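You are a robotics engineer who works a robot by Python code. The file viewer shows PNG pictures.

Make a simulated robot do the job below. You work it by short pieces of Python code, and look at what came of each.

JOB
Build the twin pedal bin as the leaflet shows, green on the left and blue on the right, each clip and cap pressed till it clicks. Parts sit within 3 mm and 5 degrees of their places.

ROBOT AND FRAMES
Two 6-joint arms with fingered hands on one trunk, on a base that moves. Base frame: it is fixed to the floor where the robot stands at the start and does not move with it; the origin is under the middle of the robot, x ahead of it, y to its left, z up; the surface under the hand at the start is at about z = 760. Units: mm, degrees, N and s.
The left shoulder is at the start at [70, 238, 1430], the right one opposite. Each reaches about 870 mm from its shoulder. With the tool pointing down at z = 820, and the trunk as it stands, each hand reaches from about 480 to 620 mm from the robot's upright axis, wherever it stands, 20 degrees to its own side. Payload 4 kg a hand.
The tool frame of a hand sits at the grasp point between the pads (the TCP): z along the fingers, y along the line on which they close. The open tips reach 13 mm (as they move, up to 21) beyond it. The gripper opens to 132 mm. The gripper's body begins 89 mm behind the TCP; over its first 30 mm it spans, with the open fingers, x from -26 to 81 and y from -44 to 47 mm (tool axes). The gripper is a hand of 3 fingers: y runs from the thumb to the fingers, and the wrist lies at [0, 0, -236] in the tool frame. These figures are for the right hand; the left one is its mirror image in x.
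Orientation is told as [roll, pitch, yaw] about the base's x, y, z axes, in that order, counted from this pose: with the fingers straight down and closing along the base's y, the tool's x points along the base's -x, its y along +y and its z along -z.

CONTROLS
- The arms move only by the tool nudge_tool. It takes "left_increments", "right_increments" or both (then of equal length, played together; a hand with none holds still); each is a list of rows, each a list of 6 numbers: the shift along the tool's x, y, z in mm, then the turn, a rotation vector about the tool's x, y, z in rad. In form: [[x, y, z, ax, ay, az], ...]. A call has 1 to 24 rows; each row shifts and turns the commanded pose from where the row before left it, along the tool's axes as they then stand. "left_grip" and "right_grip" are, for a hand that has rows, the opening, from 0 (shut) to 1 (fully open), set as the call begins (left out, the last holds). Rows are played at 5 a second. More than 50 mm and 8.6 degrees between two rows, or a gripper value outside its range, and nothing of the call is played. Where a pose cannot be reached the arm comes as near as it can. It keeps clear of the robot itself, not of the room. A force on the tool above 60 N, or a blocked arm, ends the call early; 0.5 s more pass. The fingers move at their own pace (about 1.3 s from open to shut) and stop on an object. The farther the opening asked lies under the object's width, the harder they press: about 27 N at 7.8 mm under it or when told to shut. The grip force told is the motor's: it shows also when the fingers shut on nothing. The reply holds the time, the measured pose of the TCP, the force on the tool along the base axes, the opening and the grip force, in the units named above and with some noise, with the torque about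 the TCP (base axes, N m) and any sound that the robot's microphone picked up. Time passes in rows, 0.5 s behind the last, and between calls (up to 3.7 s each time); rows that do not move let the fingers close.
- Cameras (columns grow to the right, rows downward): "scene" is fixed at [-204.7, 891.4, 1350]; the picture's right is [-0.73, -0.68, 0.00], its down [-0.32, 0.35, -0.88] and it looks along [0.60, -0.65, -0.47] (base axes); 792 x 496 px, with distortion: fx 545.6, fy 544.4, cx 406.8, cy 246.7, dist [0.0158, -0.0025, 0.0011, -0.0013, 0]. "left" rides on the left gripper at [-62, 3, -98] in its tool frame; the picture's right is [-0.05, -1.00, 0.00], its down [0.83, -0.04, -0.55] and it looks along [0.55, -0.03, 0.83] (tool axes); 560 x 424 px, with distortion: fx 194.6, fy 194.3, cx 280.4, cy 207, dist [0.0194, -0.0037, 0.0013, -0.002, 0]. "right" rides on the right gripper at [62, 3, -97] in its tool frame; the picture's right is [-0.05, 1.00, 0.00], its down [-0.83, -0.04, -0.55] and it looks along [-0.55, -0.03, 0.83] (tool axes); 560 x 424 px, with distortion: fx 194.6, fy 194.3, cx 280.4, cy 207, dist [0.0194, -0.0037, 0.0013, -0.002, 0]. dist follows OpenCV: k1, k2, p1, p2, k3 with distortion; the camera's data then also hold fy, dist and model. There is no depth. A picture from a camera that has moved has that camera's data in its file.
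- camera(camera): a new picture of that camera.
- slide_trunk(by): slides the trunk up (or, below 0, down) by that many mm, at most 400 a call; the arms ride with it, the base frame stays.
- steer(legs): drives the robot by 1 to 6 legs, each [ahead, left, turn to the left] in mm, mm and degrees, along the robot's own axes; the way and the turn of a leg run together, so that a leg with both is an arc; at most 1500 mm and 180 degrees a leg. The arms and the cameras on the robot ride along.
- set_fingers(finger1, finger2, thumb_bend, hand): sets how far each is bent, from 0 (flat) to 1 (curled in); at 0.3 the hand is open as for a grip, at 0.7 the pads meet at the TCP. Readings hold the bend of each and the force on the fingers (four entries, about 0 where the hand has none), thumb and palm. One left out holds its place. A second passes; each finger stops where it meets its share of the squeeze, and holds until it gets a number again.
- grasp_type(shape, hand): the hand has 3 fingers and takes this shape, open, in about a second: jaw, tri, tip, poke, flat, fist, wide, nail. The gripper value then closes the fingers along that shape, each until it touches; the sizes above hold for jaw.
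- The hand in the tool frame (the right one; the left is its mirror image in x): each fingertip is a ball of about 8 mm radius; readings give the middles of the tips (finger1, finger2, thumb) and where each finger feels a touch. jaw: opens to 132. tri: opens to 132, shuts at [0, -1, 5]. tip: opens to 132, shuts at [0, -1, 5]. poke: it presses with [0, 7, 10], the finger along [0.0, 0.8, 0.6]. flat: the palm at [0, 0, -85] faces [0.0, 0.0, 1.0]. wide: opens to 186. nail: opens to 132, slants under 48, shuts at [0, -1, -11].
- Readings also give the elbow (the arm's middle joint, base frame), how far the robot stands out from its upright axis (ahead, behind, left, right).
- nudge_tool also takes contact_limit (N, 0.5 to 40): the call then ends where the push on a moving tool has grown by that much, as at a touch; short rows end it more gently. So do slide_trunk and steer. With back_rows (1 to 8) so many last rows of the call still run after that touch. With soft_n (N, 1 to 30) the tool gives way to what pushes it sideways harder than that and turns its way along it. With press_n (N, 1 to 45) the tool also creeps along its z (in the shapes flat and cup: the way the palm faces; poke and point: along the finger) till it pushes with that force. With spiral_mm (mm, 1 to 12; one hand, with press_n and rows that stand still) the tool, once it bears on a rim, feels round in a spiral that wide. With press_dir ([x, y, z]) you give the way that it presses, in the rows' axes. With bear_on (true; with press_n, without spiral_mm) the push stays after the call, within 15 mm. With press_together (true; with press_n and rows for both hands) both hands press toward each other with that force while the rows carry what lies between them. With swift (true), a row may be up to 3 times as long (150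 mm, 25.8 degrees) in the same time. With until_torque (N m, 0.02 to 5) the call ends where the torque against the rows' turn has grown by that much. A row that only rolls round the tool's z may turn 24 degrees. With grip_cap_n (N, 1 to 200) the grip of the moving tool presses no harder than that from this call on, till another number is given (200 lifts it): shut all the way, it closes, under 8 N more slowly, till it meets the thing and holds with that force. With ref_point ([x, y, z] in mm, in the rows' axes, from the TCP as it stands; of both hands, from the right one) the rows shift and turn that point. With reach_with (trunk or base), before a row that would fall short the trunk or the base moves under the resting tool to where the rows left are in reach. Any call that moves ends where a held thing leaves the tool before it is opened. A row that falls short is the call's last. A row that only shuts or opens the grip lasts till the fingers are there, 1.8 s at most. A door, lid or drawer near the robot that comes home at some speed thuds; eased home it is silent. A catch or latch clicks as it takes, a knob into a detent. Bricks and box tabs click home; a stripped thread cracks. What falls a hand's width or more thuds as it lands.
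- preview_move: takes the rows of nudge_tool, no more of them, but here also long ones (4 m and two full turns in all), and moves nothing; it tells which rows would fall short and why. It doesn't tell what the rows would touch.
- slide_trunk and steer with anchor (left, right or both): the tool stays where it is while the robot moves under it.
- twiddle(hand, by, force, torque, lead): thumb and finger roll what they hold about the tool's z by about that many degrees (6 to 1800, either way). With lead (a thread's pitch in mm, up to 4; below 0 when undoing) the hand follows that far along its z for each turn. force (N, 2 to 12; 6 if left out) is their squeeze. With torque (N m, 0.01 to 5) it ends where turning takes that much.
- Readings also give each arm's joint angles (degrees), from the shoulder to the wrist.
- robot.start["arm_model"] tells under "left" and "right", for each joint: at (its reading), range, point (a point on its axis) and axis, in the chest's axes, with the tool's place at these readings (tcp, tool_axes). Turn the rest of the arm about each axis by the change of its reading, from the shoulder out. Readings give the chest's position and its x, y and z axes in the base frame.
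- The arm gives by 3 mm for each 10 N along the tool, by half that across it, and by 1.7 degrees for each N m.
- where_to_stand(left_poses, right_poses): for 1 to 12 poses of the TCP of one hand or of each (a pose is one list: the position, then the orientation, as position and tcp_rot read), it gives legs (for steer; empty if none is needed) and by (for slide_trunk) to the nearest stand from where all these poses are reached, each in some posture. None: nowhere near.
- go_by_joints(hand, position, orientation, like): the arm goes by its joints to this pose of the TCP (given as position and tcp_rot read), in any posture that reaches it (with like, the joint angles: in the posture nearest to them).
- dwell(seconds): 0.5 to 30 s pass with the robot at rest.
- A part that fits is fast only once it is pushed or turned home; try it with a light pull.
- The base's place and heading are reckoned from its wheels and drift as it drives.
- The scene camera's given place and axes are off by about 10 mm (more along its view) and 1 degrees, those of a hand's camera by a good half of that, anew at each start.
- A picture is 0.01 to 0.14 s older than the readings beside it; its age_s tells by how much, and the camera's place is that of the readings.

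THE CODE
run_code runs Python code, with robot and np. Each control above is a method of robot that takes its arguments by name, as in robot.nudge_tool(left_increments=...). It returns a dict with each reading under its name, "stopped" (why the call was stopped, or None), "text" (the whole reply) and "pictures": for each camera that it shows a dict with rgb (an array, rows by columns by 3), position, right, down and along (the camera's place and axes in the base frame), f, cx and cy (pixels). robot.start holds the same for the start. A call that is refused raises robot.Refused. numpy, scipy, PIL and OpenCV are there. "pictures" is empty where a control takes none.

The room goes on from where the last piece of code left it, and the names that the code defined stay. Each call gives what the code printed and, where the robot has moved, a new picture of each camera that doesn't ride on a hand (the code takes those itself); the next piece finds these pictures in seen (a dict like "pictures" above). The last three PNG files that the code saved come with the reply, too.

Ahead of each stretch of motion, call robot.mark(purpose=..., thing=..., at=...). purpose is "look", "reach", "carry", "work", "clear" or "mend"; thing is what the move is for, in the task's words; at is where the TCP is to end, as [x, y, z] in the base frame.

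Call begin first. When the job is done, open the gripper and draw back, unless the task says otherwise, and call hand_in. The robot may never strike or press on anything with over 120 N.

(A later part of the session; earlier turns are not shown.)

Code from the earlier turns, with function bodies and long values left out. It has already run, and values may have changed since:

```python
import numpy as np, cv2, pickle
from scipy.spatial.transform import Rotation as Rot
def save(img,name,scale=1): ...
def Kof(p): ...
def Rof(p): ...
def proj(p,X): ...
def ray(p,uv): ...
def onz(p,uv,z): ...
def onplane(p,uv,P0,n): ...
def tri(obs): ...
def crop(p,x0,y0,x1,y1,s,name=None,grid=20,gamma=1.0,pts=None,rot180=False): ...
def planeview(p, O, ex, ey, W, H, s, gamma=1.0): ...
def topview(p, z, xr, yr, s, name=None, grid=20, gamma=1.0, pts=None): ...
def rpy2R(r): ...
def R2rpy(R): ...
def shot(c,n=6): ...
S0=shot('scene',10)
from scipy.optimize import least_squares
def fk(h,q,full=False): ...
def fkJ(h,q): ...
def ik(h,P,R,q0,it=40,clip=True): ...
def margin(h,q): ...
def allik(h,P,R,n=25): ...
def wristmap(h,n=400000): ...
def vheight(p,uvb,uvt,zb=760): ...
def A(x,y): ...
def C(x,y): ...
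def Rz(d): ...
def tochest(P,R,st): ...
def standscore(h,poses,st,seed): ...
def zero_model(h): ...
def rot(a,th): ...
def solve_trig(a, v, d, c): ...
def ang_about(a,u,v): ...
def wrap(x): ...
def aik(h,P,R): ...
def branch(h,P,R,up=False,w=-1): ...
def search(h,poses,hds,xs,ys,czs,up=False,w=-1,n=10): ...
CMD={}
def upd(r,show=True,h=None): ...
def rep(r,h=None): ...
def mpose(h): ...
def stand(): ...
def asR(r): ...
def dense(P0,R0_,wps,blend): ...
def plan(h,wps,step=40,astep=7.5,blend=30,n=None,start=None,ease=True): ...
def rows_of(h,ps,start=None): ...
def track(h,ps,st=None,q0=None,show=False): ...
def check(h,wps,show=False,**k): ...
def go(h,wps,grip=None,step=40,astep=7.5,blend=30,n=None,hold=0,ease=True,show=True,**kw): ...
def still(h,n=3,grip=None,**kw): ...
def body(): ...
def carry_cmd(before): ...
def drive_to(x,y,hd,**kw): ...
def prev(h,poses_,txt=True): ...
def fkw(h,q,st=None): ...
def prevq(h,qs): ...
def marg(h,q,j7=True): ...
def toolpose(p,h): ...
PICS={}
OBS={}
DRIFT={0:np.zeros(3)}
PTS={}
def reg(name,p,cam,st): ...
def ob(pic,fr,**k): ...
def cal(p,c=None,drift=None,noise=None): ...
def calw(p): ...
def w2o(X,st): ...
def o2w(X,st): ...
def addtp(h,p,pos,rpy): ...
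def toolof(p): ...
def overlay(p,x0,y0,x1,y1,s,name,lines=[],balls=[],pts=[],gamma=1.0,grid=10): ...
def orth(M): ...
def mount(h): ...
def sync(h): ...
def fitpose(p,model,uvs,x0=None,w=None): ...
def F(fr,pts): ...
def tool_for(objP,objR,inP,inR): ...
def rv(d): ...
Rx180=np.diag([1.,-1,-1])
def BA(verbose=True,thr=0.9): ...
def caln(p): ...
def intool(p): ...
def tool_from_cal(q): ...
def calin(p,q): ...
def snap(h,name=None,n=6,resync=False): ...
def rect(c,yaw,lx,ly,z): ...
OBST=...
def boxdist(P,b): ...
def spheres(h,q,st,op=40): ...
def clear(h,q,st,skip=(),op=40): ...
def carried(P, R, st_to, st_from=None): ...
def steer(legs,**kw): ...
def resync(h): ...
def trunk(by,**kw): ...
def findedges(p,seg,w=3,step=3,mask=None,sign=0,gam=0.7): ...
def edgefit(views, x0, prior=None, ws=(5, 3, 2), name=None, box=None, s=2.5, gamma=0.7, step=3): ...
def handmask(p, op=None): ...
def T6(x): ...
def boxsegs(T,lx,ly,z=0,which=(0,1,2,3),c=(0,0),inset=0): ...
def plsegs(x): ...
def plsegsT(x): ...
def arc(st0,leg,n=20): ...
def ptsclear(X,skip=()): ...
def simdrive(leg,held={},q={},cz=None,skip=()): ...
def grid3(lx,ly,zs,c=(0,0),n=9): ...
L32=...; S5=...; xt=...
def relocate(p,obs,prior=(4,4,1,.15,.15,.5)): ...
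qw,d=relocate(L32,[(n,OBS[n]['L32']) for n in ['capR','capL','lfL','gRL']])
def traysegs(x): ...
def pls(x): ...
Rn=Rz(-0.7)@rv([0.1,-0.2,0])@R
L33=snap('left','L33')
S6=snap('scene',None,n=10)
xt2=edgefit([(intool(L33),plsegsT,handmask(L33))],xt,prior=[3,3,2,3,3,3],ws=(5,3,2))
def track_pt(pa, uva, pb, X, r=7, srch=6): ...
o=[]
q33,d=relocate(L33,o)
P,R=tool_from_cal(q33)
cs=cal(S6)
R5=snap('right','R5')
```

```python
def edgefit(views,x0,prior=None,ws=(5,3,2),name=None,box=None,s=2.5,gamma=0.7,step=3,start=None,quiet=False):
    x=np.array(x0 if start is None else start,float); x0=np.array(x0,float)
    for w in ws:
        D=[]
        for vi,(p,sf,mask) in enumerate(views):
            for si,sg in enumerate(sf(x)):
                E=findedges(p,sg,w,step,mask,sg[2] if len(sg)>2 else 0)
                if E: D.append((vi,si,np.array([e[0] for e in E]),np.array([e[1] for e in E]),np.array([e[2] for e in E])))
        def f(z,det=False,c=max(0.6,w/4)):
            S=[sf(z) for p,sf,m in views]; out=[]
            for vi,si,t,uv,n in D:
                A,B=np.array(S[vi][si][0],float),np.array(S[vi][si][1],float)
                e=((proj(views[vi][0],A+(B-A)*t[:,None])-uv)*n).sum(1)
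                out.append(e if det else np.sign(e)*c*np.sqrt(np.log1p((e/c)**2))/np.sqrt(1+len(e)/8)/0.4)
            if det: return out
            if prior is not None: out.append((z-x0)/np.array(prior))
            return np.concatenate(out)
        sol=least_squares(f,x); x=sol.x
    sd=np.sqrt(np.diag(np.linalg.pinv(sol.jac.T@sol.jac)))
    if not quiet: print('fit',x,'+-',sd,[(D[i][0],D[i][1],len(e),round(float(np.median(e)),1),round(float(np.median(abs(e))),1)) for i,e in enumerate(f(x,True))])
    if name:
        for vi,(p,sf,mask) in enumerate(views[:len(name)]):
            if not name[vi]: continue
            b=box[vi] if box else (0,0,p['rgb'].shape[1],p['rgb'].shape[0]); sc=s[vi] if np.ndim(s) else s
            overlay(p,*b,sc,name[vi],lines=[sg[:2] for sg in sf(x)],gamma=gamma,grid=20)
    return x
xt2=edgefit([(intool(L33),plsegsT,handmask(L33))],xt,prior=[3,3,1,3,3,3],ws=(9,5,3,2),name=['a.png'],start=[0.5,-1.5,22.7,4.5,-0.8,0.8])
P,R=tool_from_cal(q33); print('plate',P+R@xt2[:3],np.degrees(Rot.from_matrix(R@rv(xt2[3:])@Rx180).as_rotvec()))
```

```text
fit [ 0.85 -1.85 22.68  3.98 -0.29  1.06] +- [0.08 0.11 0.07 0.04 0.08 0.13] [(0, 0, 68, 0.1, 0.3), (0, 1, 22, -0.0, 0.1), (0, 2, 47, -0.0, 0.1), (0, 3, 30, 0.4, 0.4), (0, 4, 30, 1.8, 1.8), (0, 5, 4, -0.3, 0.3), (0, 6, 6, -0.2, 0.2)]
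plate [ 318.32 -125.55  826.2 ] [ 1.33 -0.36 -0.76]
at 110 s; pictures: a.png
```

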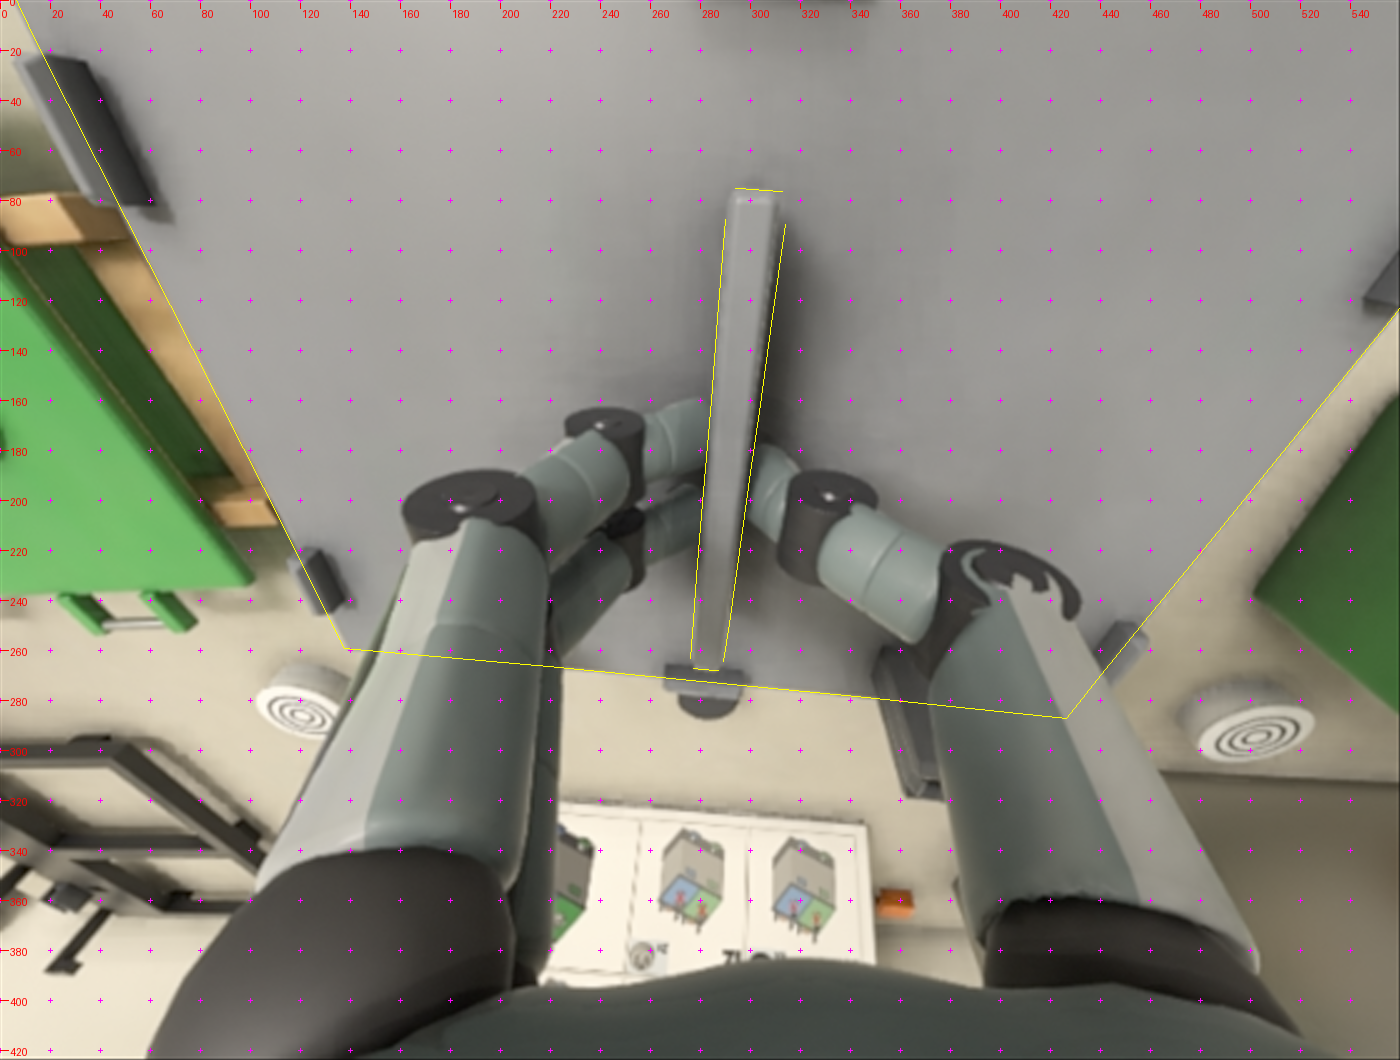

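```python
resync('left'); P,R=CMD['left']
r=go('left',[(P+[0.6,0,-3],None)],n=3,ease=False,hold=3)
L34=snap('left','L34')
xt3=edgefit([(intool(L34),plsegsT,handmask(L34))],xt2,prior=[3,3,1,3,3,3],ws=(9,5,3,2))
P,R=toolof(L34); print('plate',P+R@xt3[:3],np.degrees(Rot.from_matrix(R@rv(xt3[3:])@Rx180).as_rotvec()))
S7=snap('scene',None,n=10); crop(S7,470,180,640,300,8,'b.png',gamma=0.6,grid=10)
```

```text
time: 111.6 | left_position: [316.3, -129.4, 847.3] | left_tcp_rot: [2.8, 0.4, 179.1] | left_force: [-0.9, -1.7, 2.9] | left_mean force: [-0.74, -1.17, 3.65] | left_moment: [0.01, 0.02, -0.02] | left_gripper_width: 3.9 | left_grasp_force: 27.1 | left_finger forces: [13.1, 13.3, 0.0, 0.0, 24.6, 0.1] | left_fingertips: [[-12.2, 8.0, 4.3], [12.0, 8.2, 5.0], [0.0, -8.8, 3.2]] | left_touch: [[-10.9, 4.8, 4.3], [12.1, 4.5, 4.4], [-0.8, -4.3, 3.8]] | left_joint angles: [25.1, -3.8, 0.0, 45.9, -1.5, -68.9, -51.8] | left joints allow a turn about the tool's z of: [120.0, -220.0] | robot x, y, heading: [-223.4, 38.4, -36.8] | chest position: [-221.9, 35.0, 1492.6]
   err [-1.13  0.17  1.48] [-0.06  0.06 -0.1 ]
L34 tool [ 314.91 -129.49  847.67] [  2.8    0.56 179.17] minus cmd [-2.52  0.08  1.85]
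fit [ 0.68 -1.74 22.36  3.91 -0.37  1.12] +- [0.08 0.1  0.08 0.04 0.08 0.13] [(0, 0, 67, 0.1, 0.3), (0, 1, 22, -0.0, 0.1), (0, 2, 46, -0.0, 0.1), (0, 3, 31, 0.4, 0.5), (0, 4, 30, 1.9, 1.9), (0, 5, 4, -0.4, 0.5), (0, 6, 6, -0.2, 0.3)]
plate [ 315.82 -128.86  825.26] [ 1.11 -0.23 -1.95]
at 112 s; pictures: scene, b.png
```

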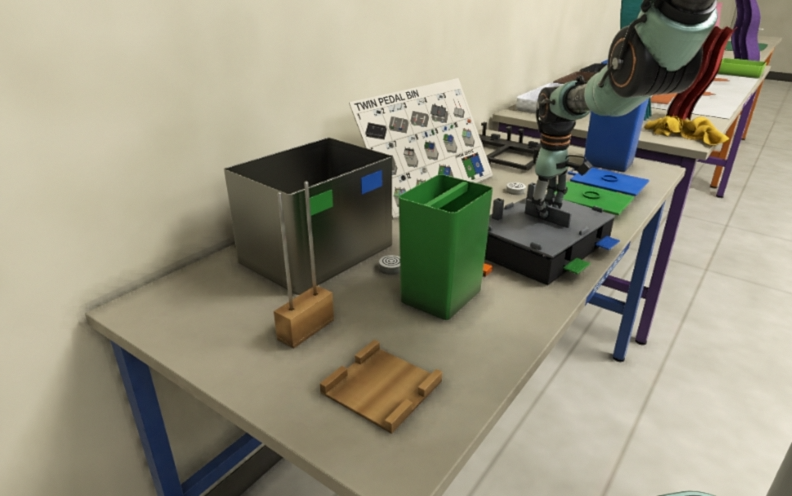

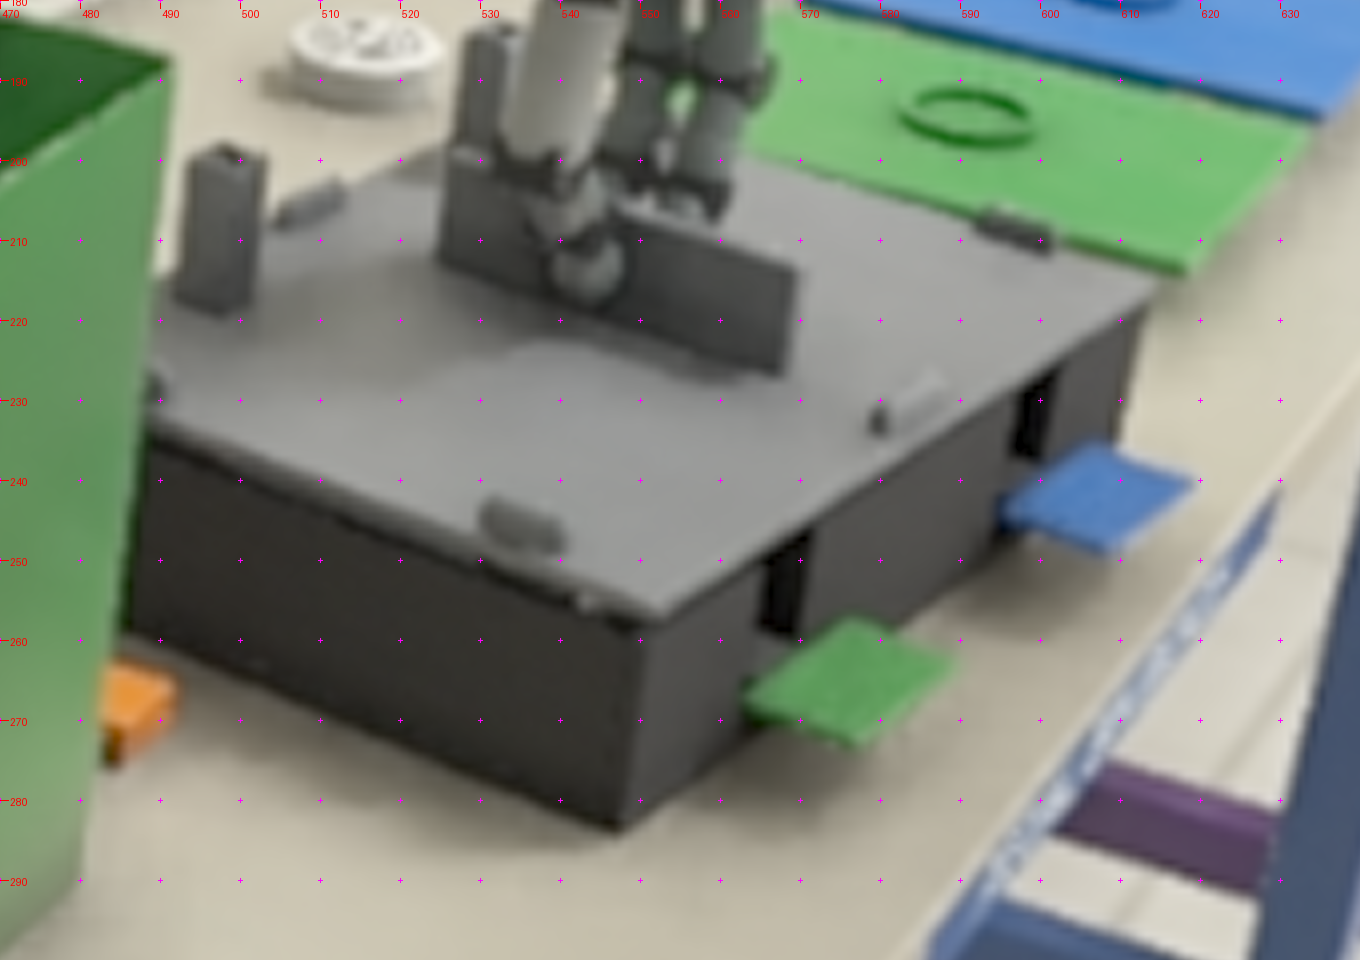

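```python
P,R=CMD['left']
r=go('left',[(P+[-0.3,-1.8,-2.5],None)],n=3,ease=False,hold=3)
L35=snap('left','L35')
xt3=edgefit([(intool(L35),plsegsT,handmask(L35))],xt2,prior=[3,3,1,3,3,3],ws=(9,5,3,2))
P,R=toolof(L35); print('plate',P+R@xt3[:3],np.degrees(Rot.from_matrix(R@rv(xt3[3:])@Rx180).as_rotvec()))
S7=snap('scene',None,n=10); crop(S7,470,180,640,300,8,'b.png',gamma=0.6,grid=10)
```

```text
time: 112.9 | left_position: [316.4, -130.5, 846.9] | left_tcp_rot: [2.8, 0.5, 179.2] | left_force: [-1.3, 0.2, 4.8] | left_mean force: [-1.34, 0.67, 4.95] | left_moment: [-0.06, 0.01, -0.02] | left_gripper_width: 3.9 | left_grasp_force: 26.9 | left_finger forces: [12.7, 12.6, 0.0, 0.1, 26.2, 0.0] | left_fingertips: [[-12.2, 8.0, 4.3], [12.0, 8.2, 5.0], [0.7, -10.1, 3.8]] | left_touch: [[-11.0, 4.4, 4.8], [11.9, 4.3, 4.2], [-0.2, -4.4, 4.1]] | left_joint angles: [25.6, -3.9, 0.0, 44.5, -1.6, -68.0, -51.6] | left joints allow a turn about the tool's z of: [120.0, -220.0] | robot x, y, heading: [-223.3, 38.4, -36.8] | chest position: [-222.1, 34.7, 1492.3]
   err [-0.73  0.87  3.58] [-0.06 -0.04  0.  ]
L35 tool [ 315.79 -129.55  845.65] [  2.7    0.54 179.13] minus cmd [-1.34  1.82  2.34]
fit [ 0.75 -1.3  22.44  2.68 -0.22  1.04] +- [0.07 0.1  0.08 0.04 0.08 0.12] [(0, 0, 61, -0.0, 0.4), (0, 1, 23, 0.0, 0.2), (0, 2, 48, -0.1, 0.1), (0, 3, 32, 0.4, 0.4), (0, 4, 38, 1.6, 1.6), (0, 5, 4, -0.3, 0.5), (0, 6, 6, -0.1, 0.1)]
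plate [ 316.76 -129.33  823.19] [-0.02 -0.35 -1.91]
at 113 s; pictures: scene, b.png
```

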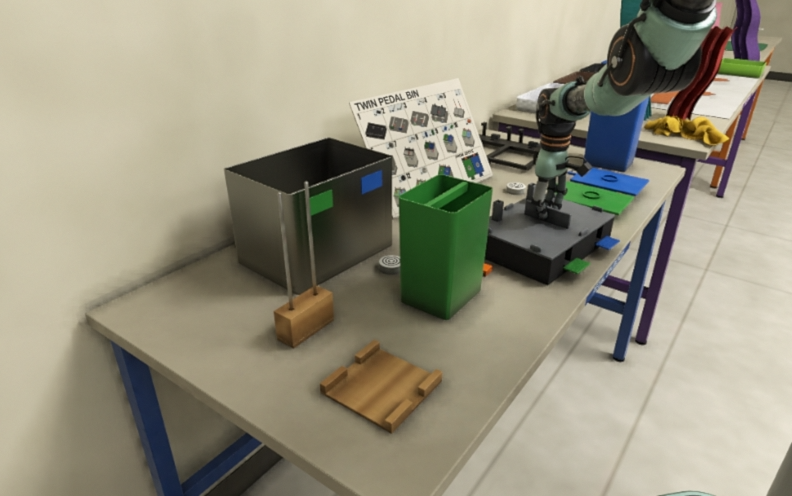

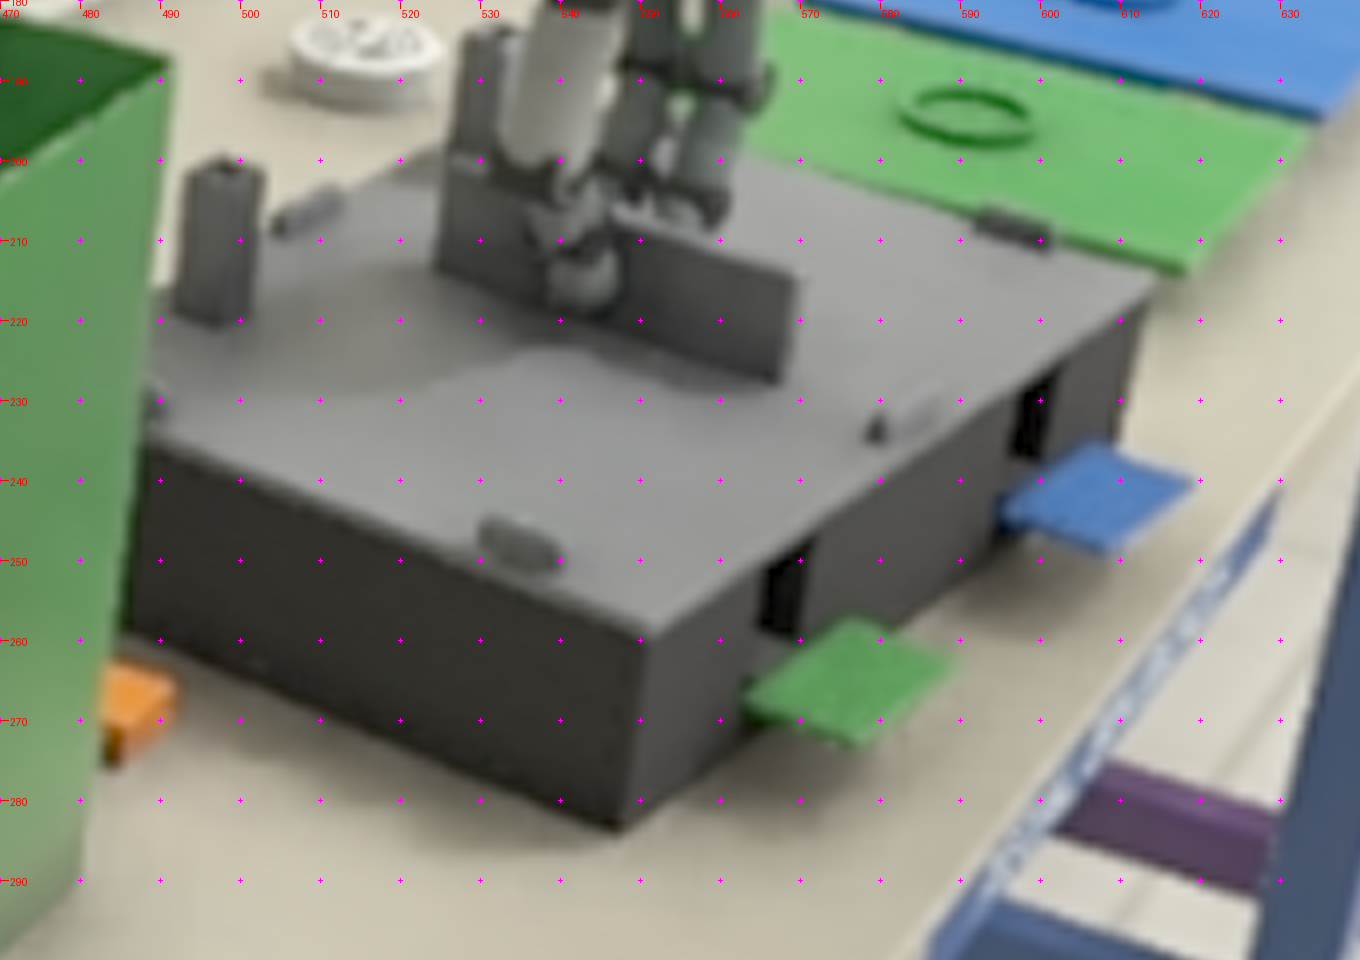

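```python
OBST['tray']=((319,-124),-0.7,200,280,760,835); OBST['tubes']=((398,-125),-0.7,20,160,760,868)
P,R=CMD['left']
robot.mark(purpose='clear',thing='floor plate',at=[385,-110,965])
go('left',[(P+[0,0,2],None)],n=1,hold=2,grip=40,show=False)
W=[(P+[0,0,45],None),((385,-110,965),(0,0,-95))]
go('left',W,step=30,astep=8,blend=15,hold=1)
L36=snap('left','L36',resync=True); crop(L36,0,0,560,424,2.5,'a.png',grid=20,gamma=0.7)
robot.mark(purpose='reach',thing='rod',at=[462,402,968])
r=upd(robot.grasp_type(shape='tip',hand='left'),h='left')
L37=snap('left','L37'); crop(L37,0,0,560,424,2.5,'b.png',grid=20,gamma=0.7)
```

```text
time: 117.2 | left_position: [385.4, -108.1, 965.3] | left_tcp_rot: [0.0, 0.1, -95.2] | left_force: [-0.4, -0.2, 0.0] | left_moment: [-0.02, 0.0, 0.02] | left_gripper_width: 40.2 | left_grasp_force: 0.0 | left_finger forces: [0.0, 0.1, 0.0, 0.1, 0.1, 0.1] | left_fingertips: [[-11.9, 28.9, 5.1], [12.6, 27.4, 4.3], [-0.1, -28.5, 4.0]] | left_joint angles: [29.8, 1.4, 0.0, 60.8, 1.3, -90.6, 31.1] | left joints allow a turn about the tool's z of: [200.0, -140.0] | robot x, y, heading: [-223.3, 38.4, -36.8] | chest position: [-219.9, 34.5, 1493.1]
   err [0.4 1.9 0.3] [ 0.1  -0.01 -0.2 ]
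L36 tool [ 383.49 -108.38  965.42] [ -0.19   0.1  -95.34] minus cmd [-1.51  1.62  0.42]
time: 118.1 | left_position: [383.4, -109.1, 964.6] | left_tcp_rot: [-0.1, -0.1, -95.4] | left_force: [0.2, -0.9, -0.5] | left_moment: [0.01, 0.0, 0.0] | left_gripper_width: 131.7 | left_grasp_force: 0.0 | left_finger forces: [0.1, 0.1, 0.0, 0.0, 0.0, 0.0] | left_fingertips: [[-11.8, 72.4, 5.8], [11.6, 72.9, 6.2], [-0.3, -74.9, 5.9]] | left_joint angles: [29.6, 1.4, 0.0, 61.1, 1.3, -90.7, 31.0] | robot x, y, heading: [-223.3, 38.4, -36.8] | chest position: [-219.9, 34.4, 1493.1]
L37 tool [ 384.11 -107.59  964.51] [ -0.22   0.09 -95.41] minus cmd [-0.33  0.65 -0.85]
at 118 s; pictures: scene, a.png, b.png
```

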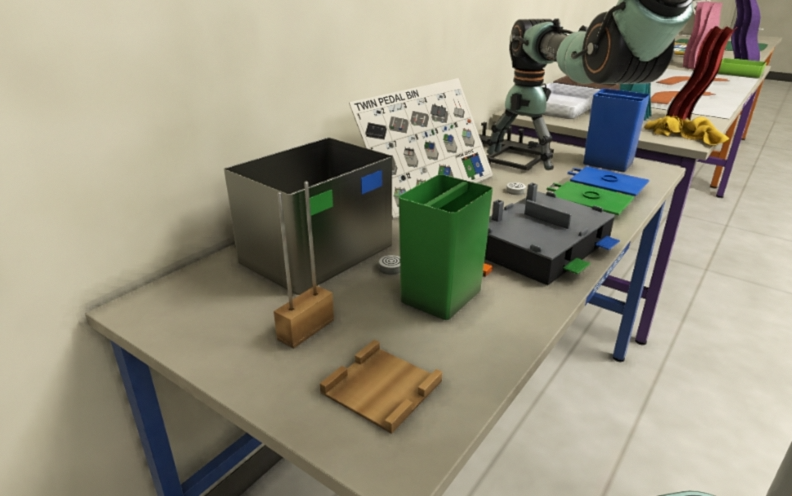

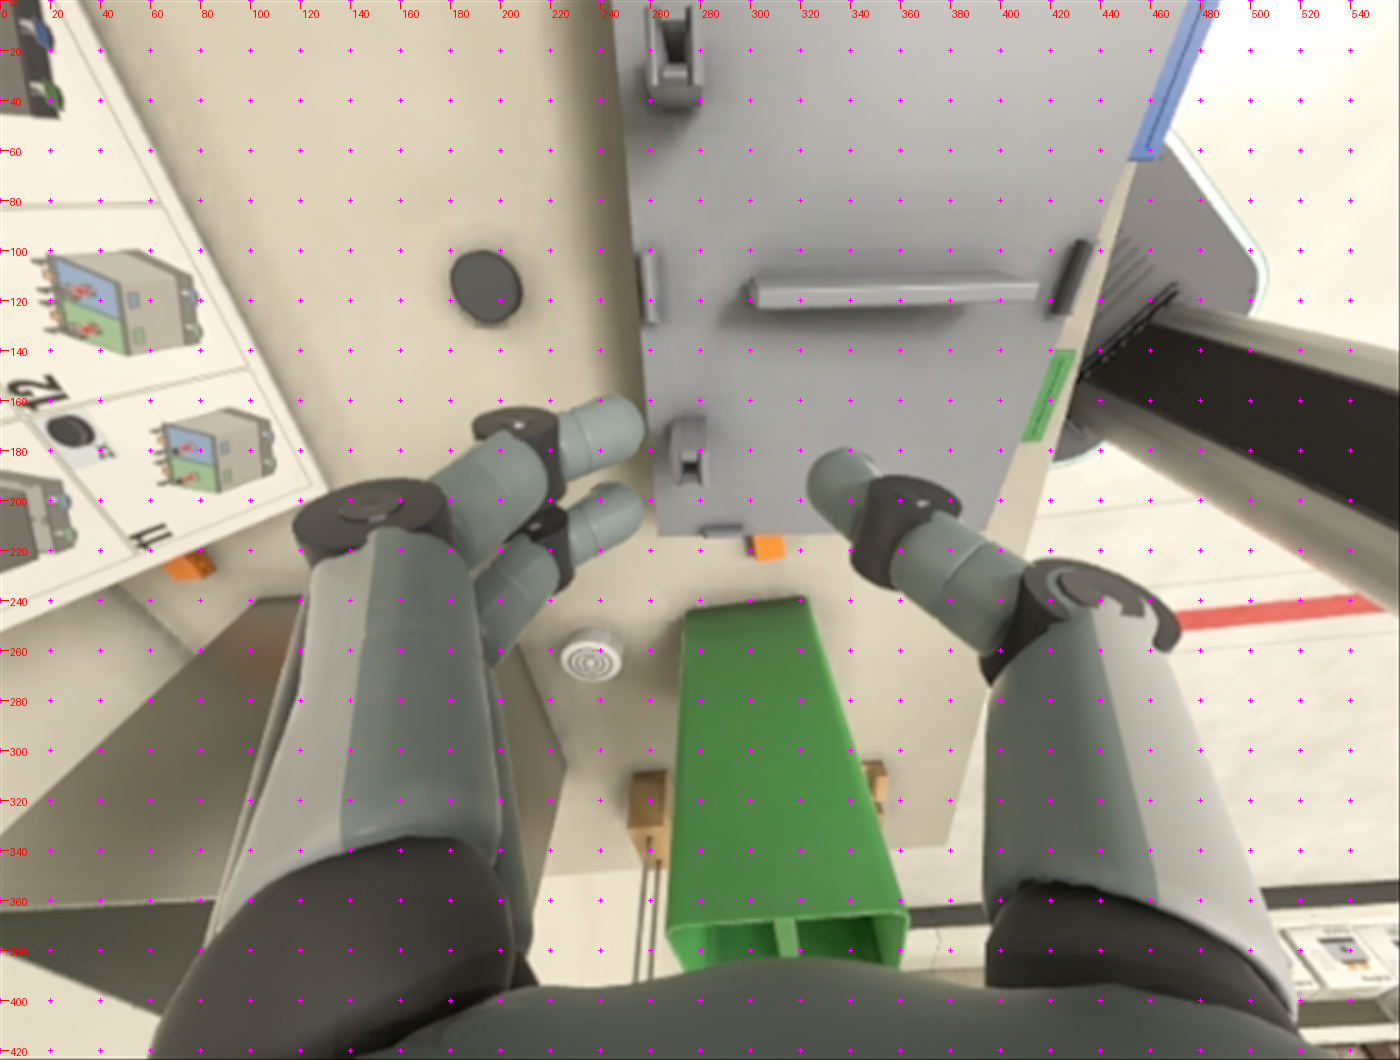

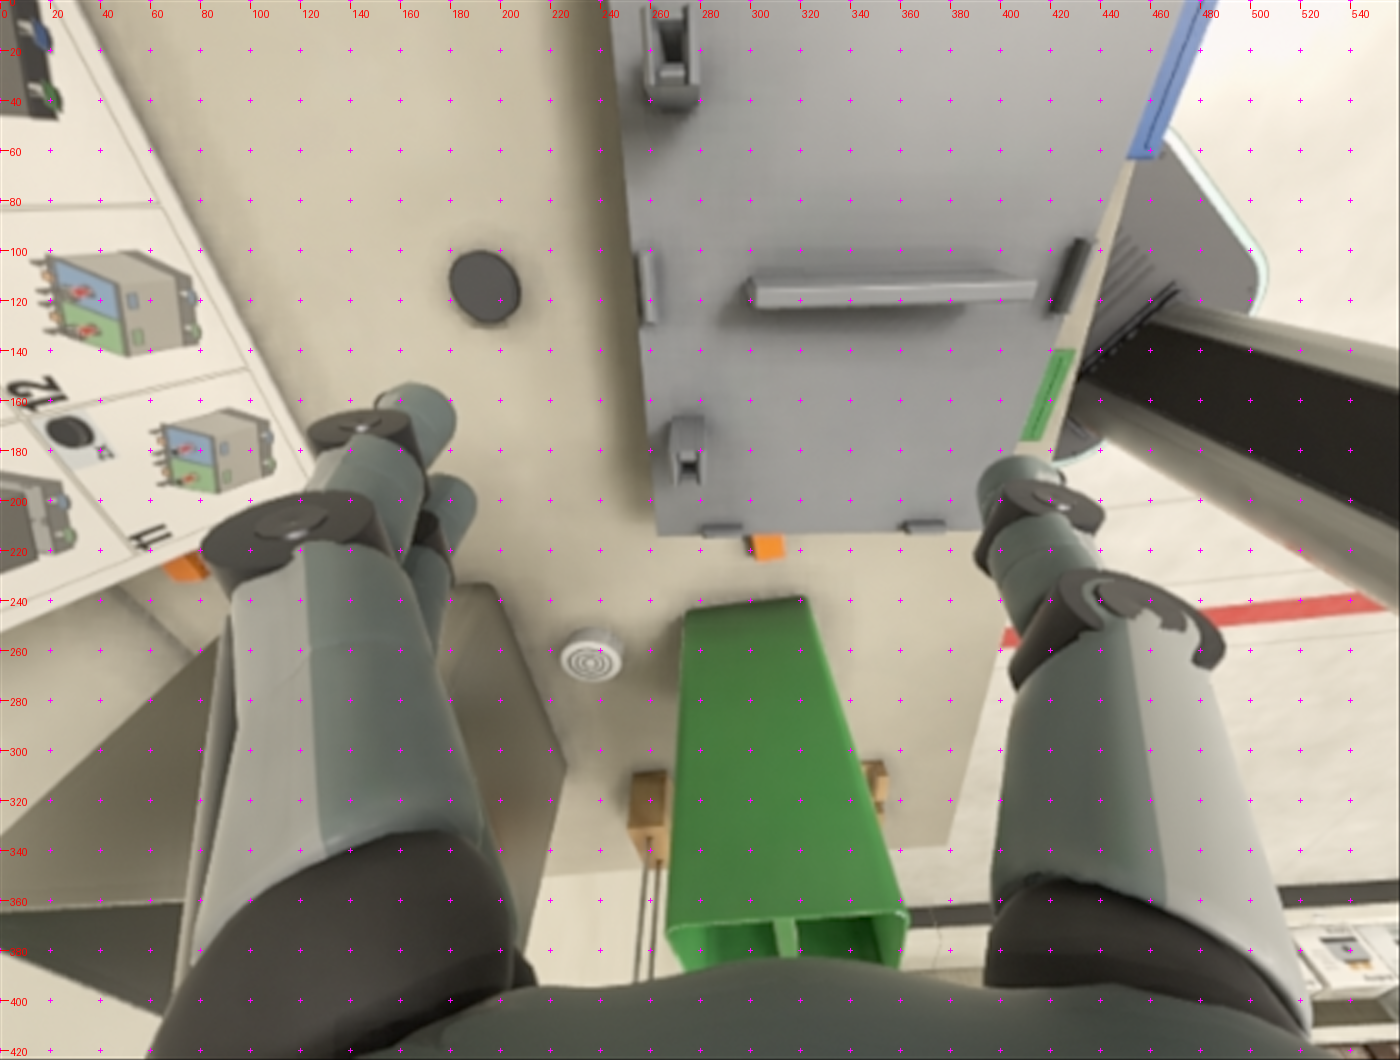

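```python
crop(L37,245,0,300,55,14,'b.png',grid=5,gamma=0.7); crop(L37,250,155,305,210,14,'c.png',grid=5,gamma=0.7)
W=[((440,60,1012),(0,0,-88)),((468,270,1008),(0,0,-83)),((466,335,985),(0,0,-83))]
ps=plan('left',W,step=46); print(len(ps),track('left',ps))
t=robot.preview_move(left_increments=rows_of('left',ps))['text']; print(t)
if 'short' not in t:
    go('left',W,step=46,grip=22,hold=1)
    L38=snap('left','L38'); crop(L38,0,0,560,424,2.5,'a.png',grid=20,gamma=0.8)
```

```text
12 (np.float64(17.5), np.float64(6.0), array([  3.,  55.,   0.,  60.,  57., -76.,  19.]))
every row is in reach
left fingertips at the last pose, as now bent (base frame): [[541.0, 331.0, 978.0], [538.0, 355.0, 978.0], [393.0, 325.0, 979.0]]
time: 121.1 | left_position: [465.5, 334.1, 985.1] | left_tcp_rot: [0.1, -0.2, -83.1] | left_force: [0.0, -0.5, -0.2] | left_moment: [0.0, 0.01, 0.01] | left_gripper_width: 22.8 | left_grasp_force: 0.0 | left_finger forces: [0.0, 0.0, 0.0, 0.0, 0.0, 0.0] | left_fingertips: [[-12.1, 18.3, 4.7], [12.4, 17.2, 4.7], [0.6, -19.9, 3.9]] | left_joint angles: [1.1, 56.3, 0.0, 61.6, 59.3, -75.4, 19.7] | left joints allow a turn about the tool's z of: [190.0, -150.0] | robot x, y, heading: [-223.3, 38.4, -36.8] | chest position: [-220.6, 36.0, 1493.6]
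   err [-0.5 -0.9  0.1] [-0.19 -0.12 -0.1 ]
L38 tool [465.8  334.26 985.89] [  0.15  -0.09 -83.16] minus cmd [-0.2  -0.74  0.89]
at 121 s; pictures: scene, b.png, c.png, a.png
```

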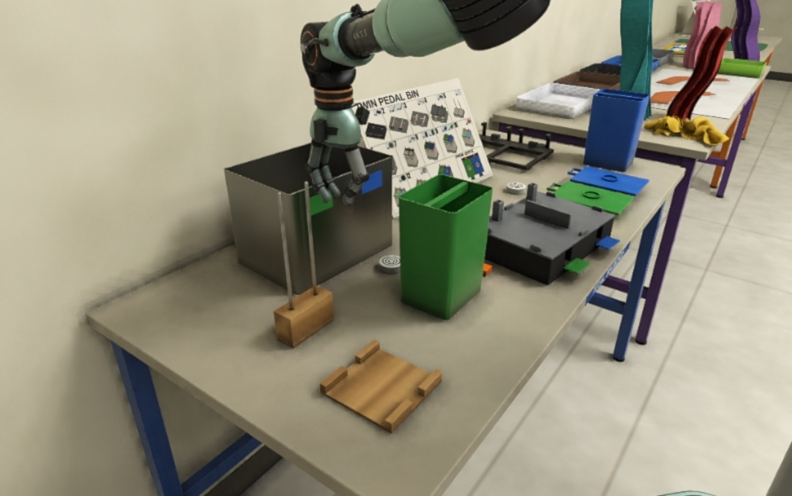

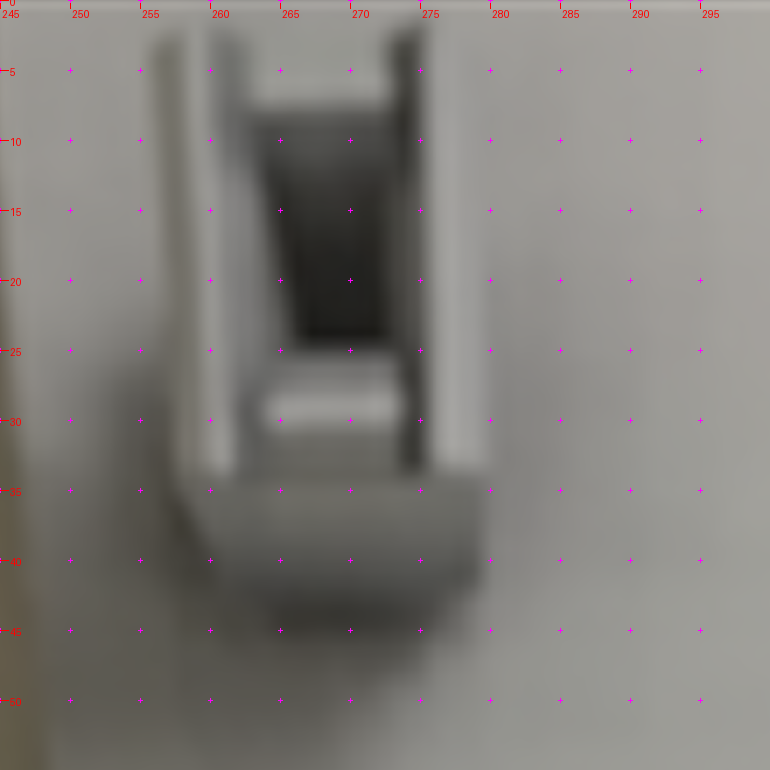

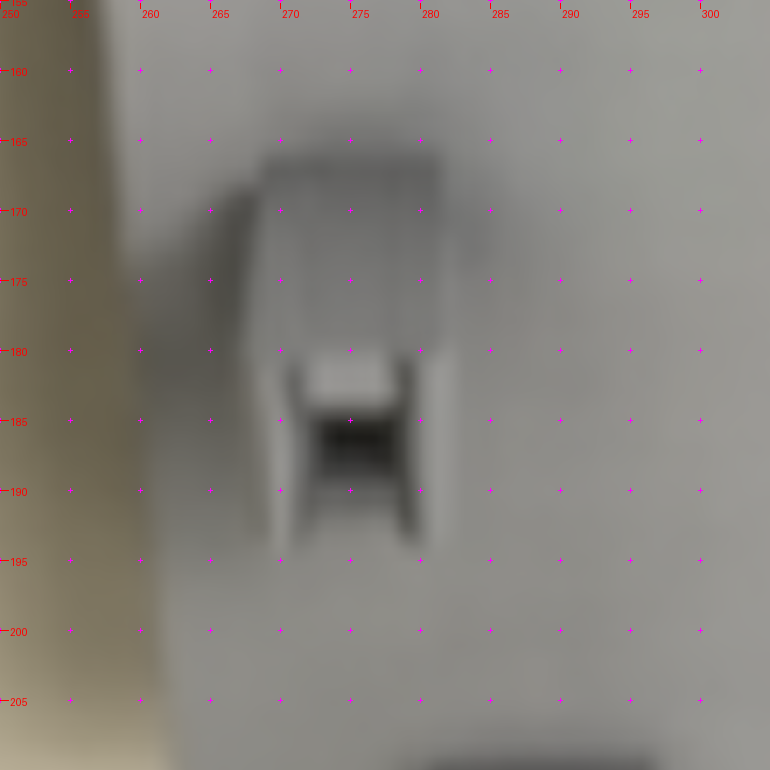

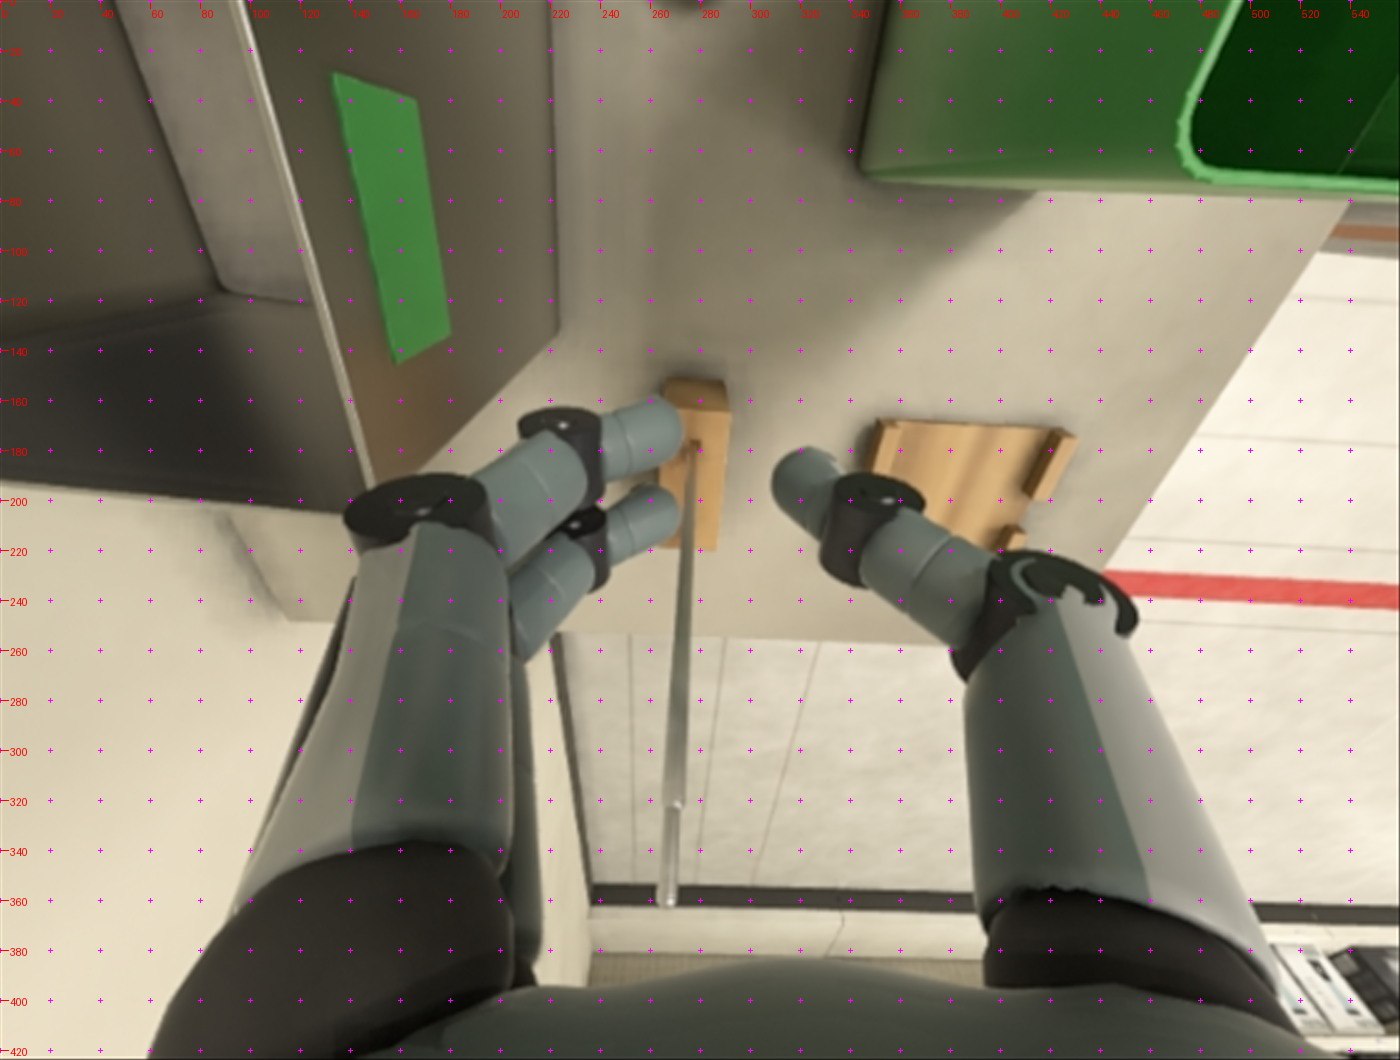

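```python
crop(L38,240,150,310,375,5.5,'a.png',grid=10,gamma=1.3)
q=cal(L38)
print(onz(q,[(270.7,321.8),(267,361)],1031), onz(q,[(277.7,177.6)],819.5))
cs=cal(S0)
for uv,s in [((270.7,321.8),(306,181.6)),((267,361),(279.3,193))]:
    X,e=tri([(calw(L38),uv),(cs,s)]); print(w2o(X,4),e)
print(w2o(PTS['hole2'],4),w2o(PTS['hole1'],4))
q=cal(L37); print(onz(q,[(268.3,16.5),(275.2,187.3)],866)); q=cal(L36); print(onz(q,[(269.1,16.5),(275.9,187.3)],866))
```

```text
[[ 467.19  389.16 1031.  ]
 [ 462.27  441.05 1031.  ]] [463.69 401.29 819.5 ]
[ 466.03  400.58 1025.67] [0.7, 0.2]
[ 460.25  456.11 1025.52] [0.8, 0.3]
[465.78 400.92 819.39] [459.27 456.4  819.82]
[[ 393.01 -201.76  866.  ]
 [ 396.8   -60.69  866.  ]]
[[ 392.01 -202.67  866.  ]
 [ 395.41  -60.93  866.  ]]
at 121 s; pictures: a.png
```

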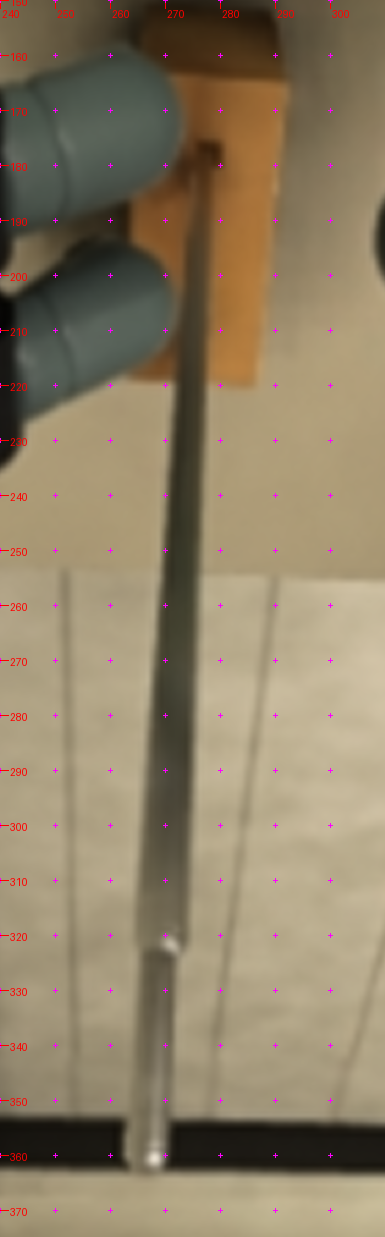

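```python
Rr=rpy2R([0,0,-83]); G=np.array([465.7,400.8,962])+6*Rr[:,0]+0.7*Rr[:,1]
go('left',[(G-22*Rr[:,0],Rr),(G,Rr)],step=18,blend=8,hold=2)
L39=snap('left','L39'); overlay(intool(L39),220,110,360,400,4,'a.png',lines=[[(-6,-0.7,-65),(-6,-0.7,143)]],grid=10)
crop(L39,255,110,325,230,10,'b.png',grid=5)
```

```text
time: 123.0 | left_position: [466.1, 405.1, 961.2] | left_tcp_rot: [0.1, -0.1, -83.1] | left_force: [0.3, 0.0, -0.4] | left_mean force: [0.04, 0.15, 0.24] | left_moment: [-0.03, -0.02, 0.03] | left_gripper_width: 22.8 | left_grasp_force: 0.0 | left_finger forces: [0.1, 0.0, 0.0, 0.1, 0.0, 0.0] | left_fingertips: [[-12.1, 18.3, 4.7], [12.4, 17.2, 4.7], [0.6, -19.9, 3.9]] | left_joint angles: [4.6, 56.3, 0.0, 44.9, 61.8, -70.1, 5.0] | left joints allow a turn about the tool's z of: [170.0, -160.0] | robot x, y, heading: [-223.3, 38.4, -36.8] | chest position: [-220.6, 36.4, 1493.6]
   err [ 0.44 -1.74 -0.8 ] [-0.09 -0.11 -0.1 ]
L39 tool [466.06 405.19 962.3 ] [  0.13  -0.09 -83.25] minus cmd [ 0.4  -1.65  0.3 ]
at 123 s; pictures: scene, a.png, b.png
```

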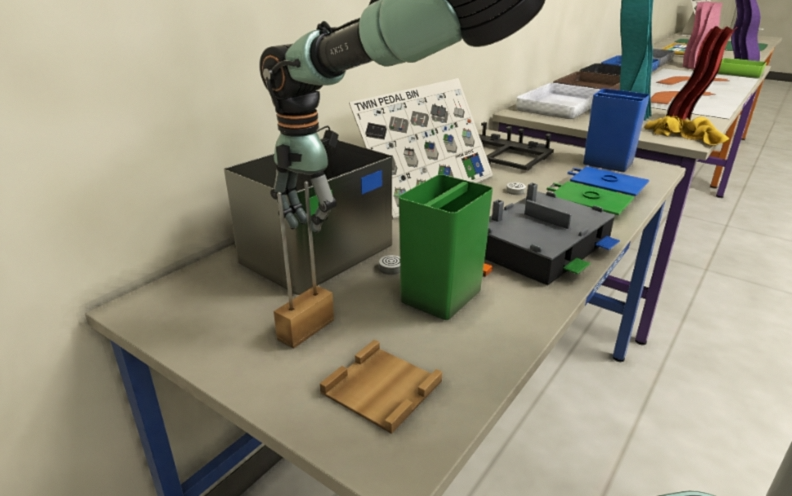

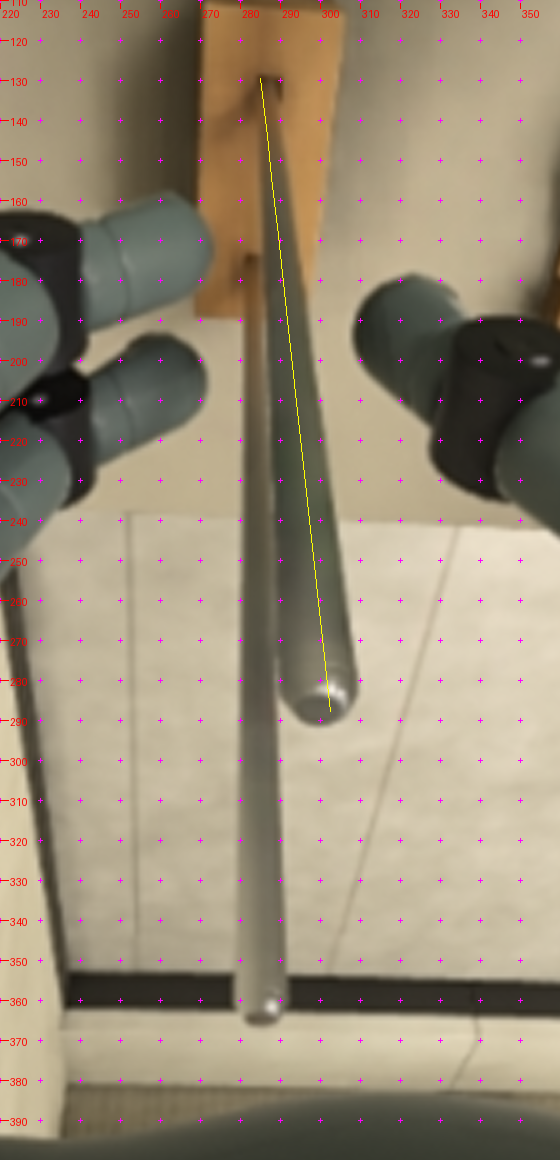

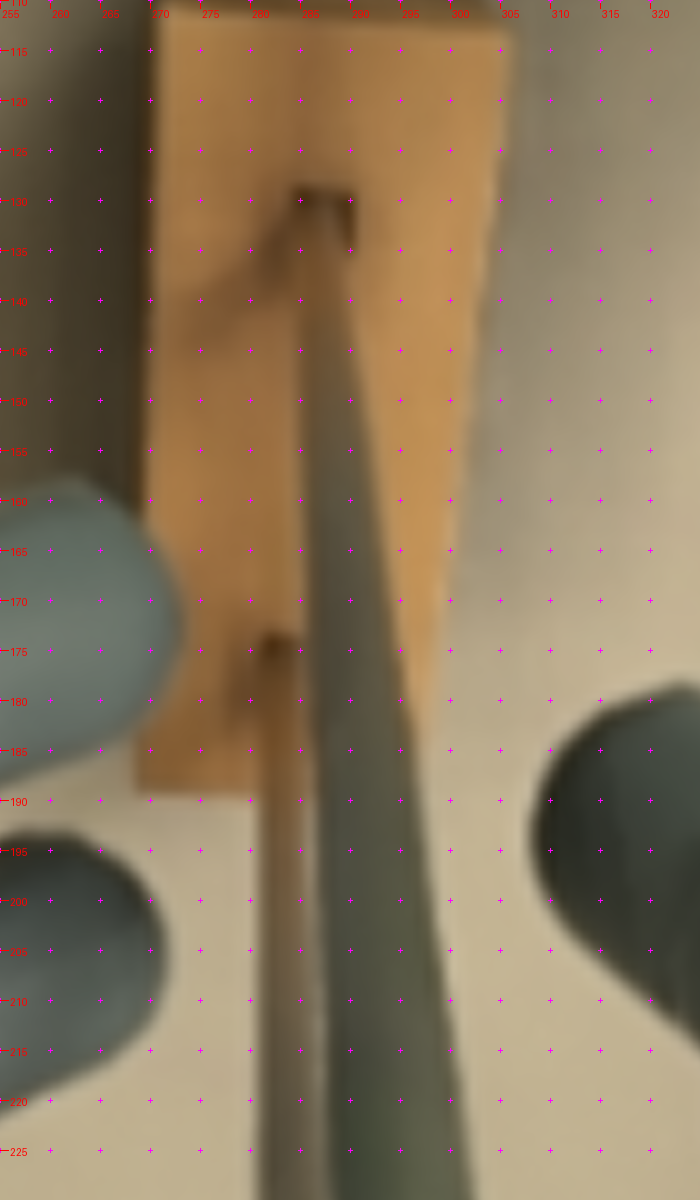

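```python
T=intool(L39); P,R=toolof(L39)
hb=onz(T,[(287.3,131.8)],P[2]-819.5); print(hb)
for z in [1024,1025,1026,1027]: print(z,onz(T,[(299.6,281.5)],P[2]-z))
X,e=tri([(cal(L39),(299.6,281.5)),(cal(L38),(269.4,320.3))]); print(X,e,R.T@(X-P))
X,e=tri([(cal(L39),(285.2,360.0)),(cal(L38),(266.3,359.7))]); print(X,e,R.T@(X-P))
X,e=tri([(calw(L39),(299.6,281.5)),(cal(S0),(306,182))]); print(w2o(X,4),e,R.T@(w2o(X,4)-P))
print(onz(T,[(289.5,279),(309.6,281)],P[2]-1025))
```

```text
[ -3.77  -3.28 142.8 ]
1024 [ -4.31  -0.25 -61.7 ]
1025 [ -5.7   -0.02 -62.7 ]
1026 [ -7.1    0.21 -63.7 ]
1027 [ -8.49   0.44 -64.7 ]
[ 466.75  399.08 1025.35] [0.2, 0.1] [ -6.24   0.11 -63.04]
[ 461.83  449.84 1027.41] [0.3, 0.2] [ 44.74   1.19 -65.18]
[ 466.63  400.19 1024.84] [1.0, 0.2] [ -5.13   0.12 -62.53]
[[ -6.77   3.13 -62.7 ]
 [ -6.08  -3.02 -62.7 ]]
at 123 s; pictures: none, as the robot has not moved
```

```python
P,R=CMD['left']
go('left',[(P+0.7*R[:,0],None)],n=1,hold=4,grip=0,grip_cap_n=14)
L40=snap('left','L40'); overlay(intool(L40),220,110,360,400,4,'a.png',lines=[[(-6,-0.7,-65),(-6,-0.7,143)]],grid=10)
```

```text
time: 125.9 | left_position: [466.8, 406.2, 960.6] | left_tcp_rot: [0.2, -0.1, -83.1] | left_force: [1.7, 1.4, -0.6] | left_mean force: [0.44, 0.74, 0.15] | left_moment: [-0.02, -0.03, -0.02] | left_gripper_width: 0.0 | left_grasp_force: 6.5 | left_finger forces: [1.1, 0.0, 0.1, 0.0, 0.1, 0.0] | left_fingertips: [[-12.2, 1.7, 3.8], [12.4, 4.3, 4.7], [-0.1, -4.4, 2.9]] | left_touch: [[-9.4, -3.8, 3.4], -, -] | left_joint angles: [4.8, 56.3, 0.0, 44.6, 61.7, -70.1, 4.8] | left joints allow a turn about the tool's z of: [170.0, -160.0] | robot x, y, heading: [-223.3, 38.4, -36.8] | chest position: [-220.0, 36.3, 1493.3]
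   err [ 1.22 -1.34 -1.4 ] [-0.08 -0.21 -0.1 ]
L40 tool [467.09 407.79 961.17] [  0.11  -0.02 -83.23] minus cmd [ 1.51  0.25 -0.83]
at 126 s; pictures: scene, a.png
```

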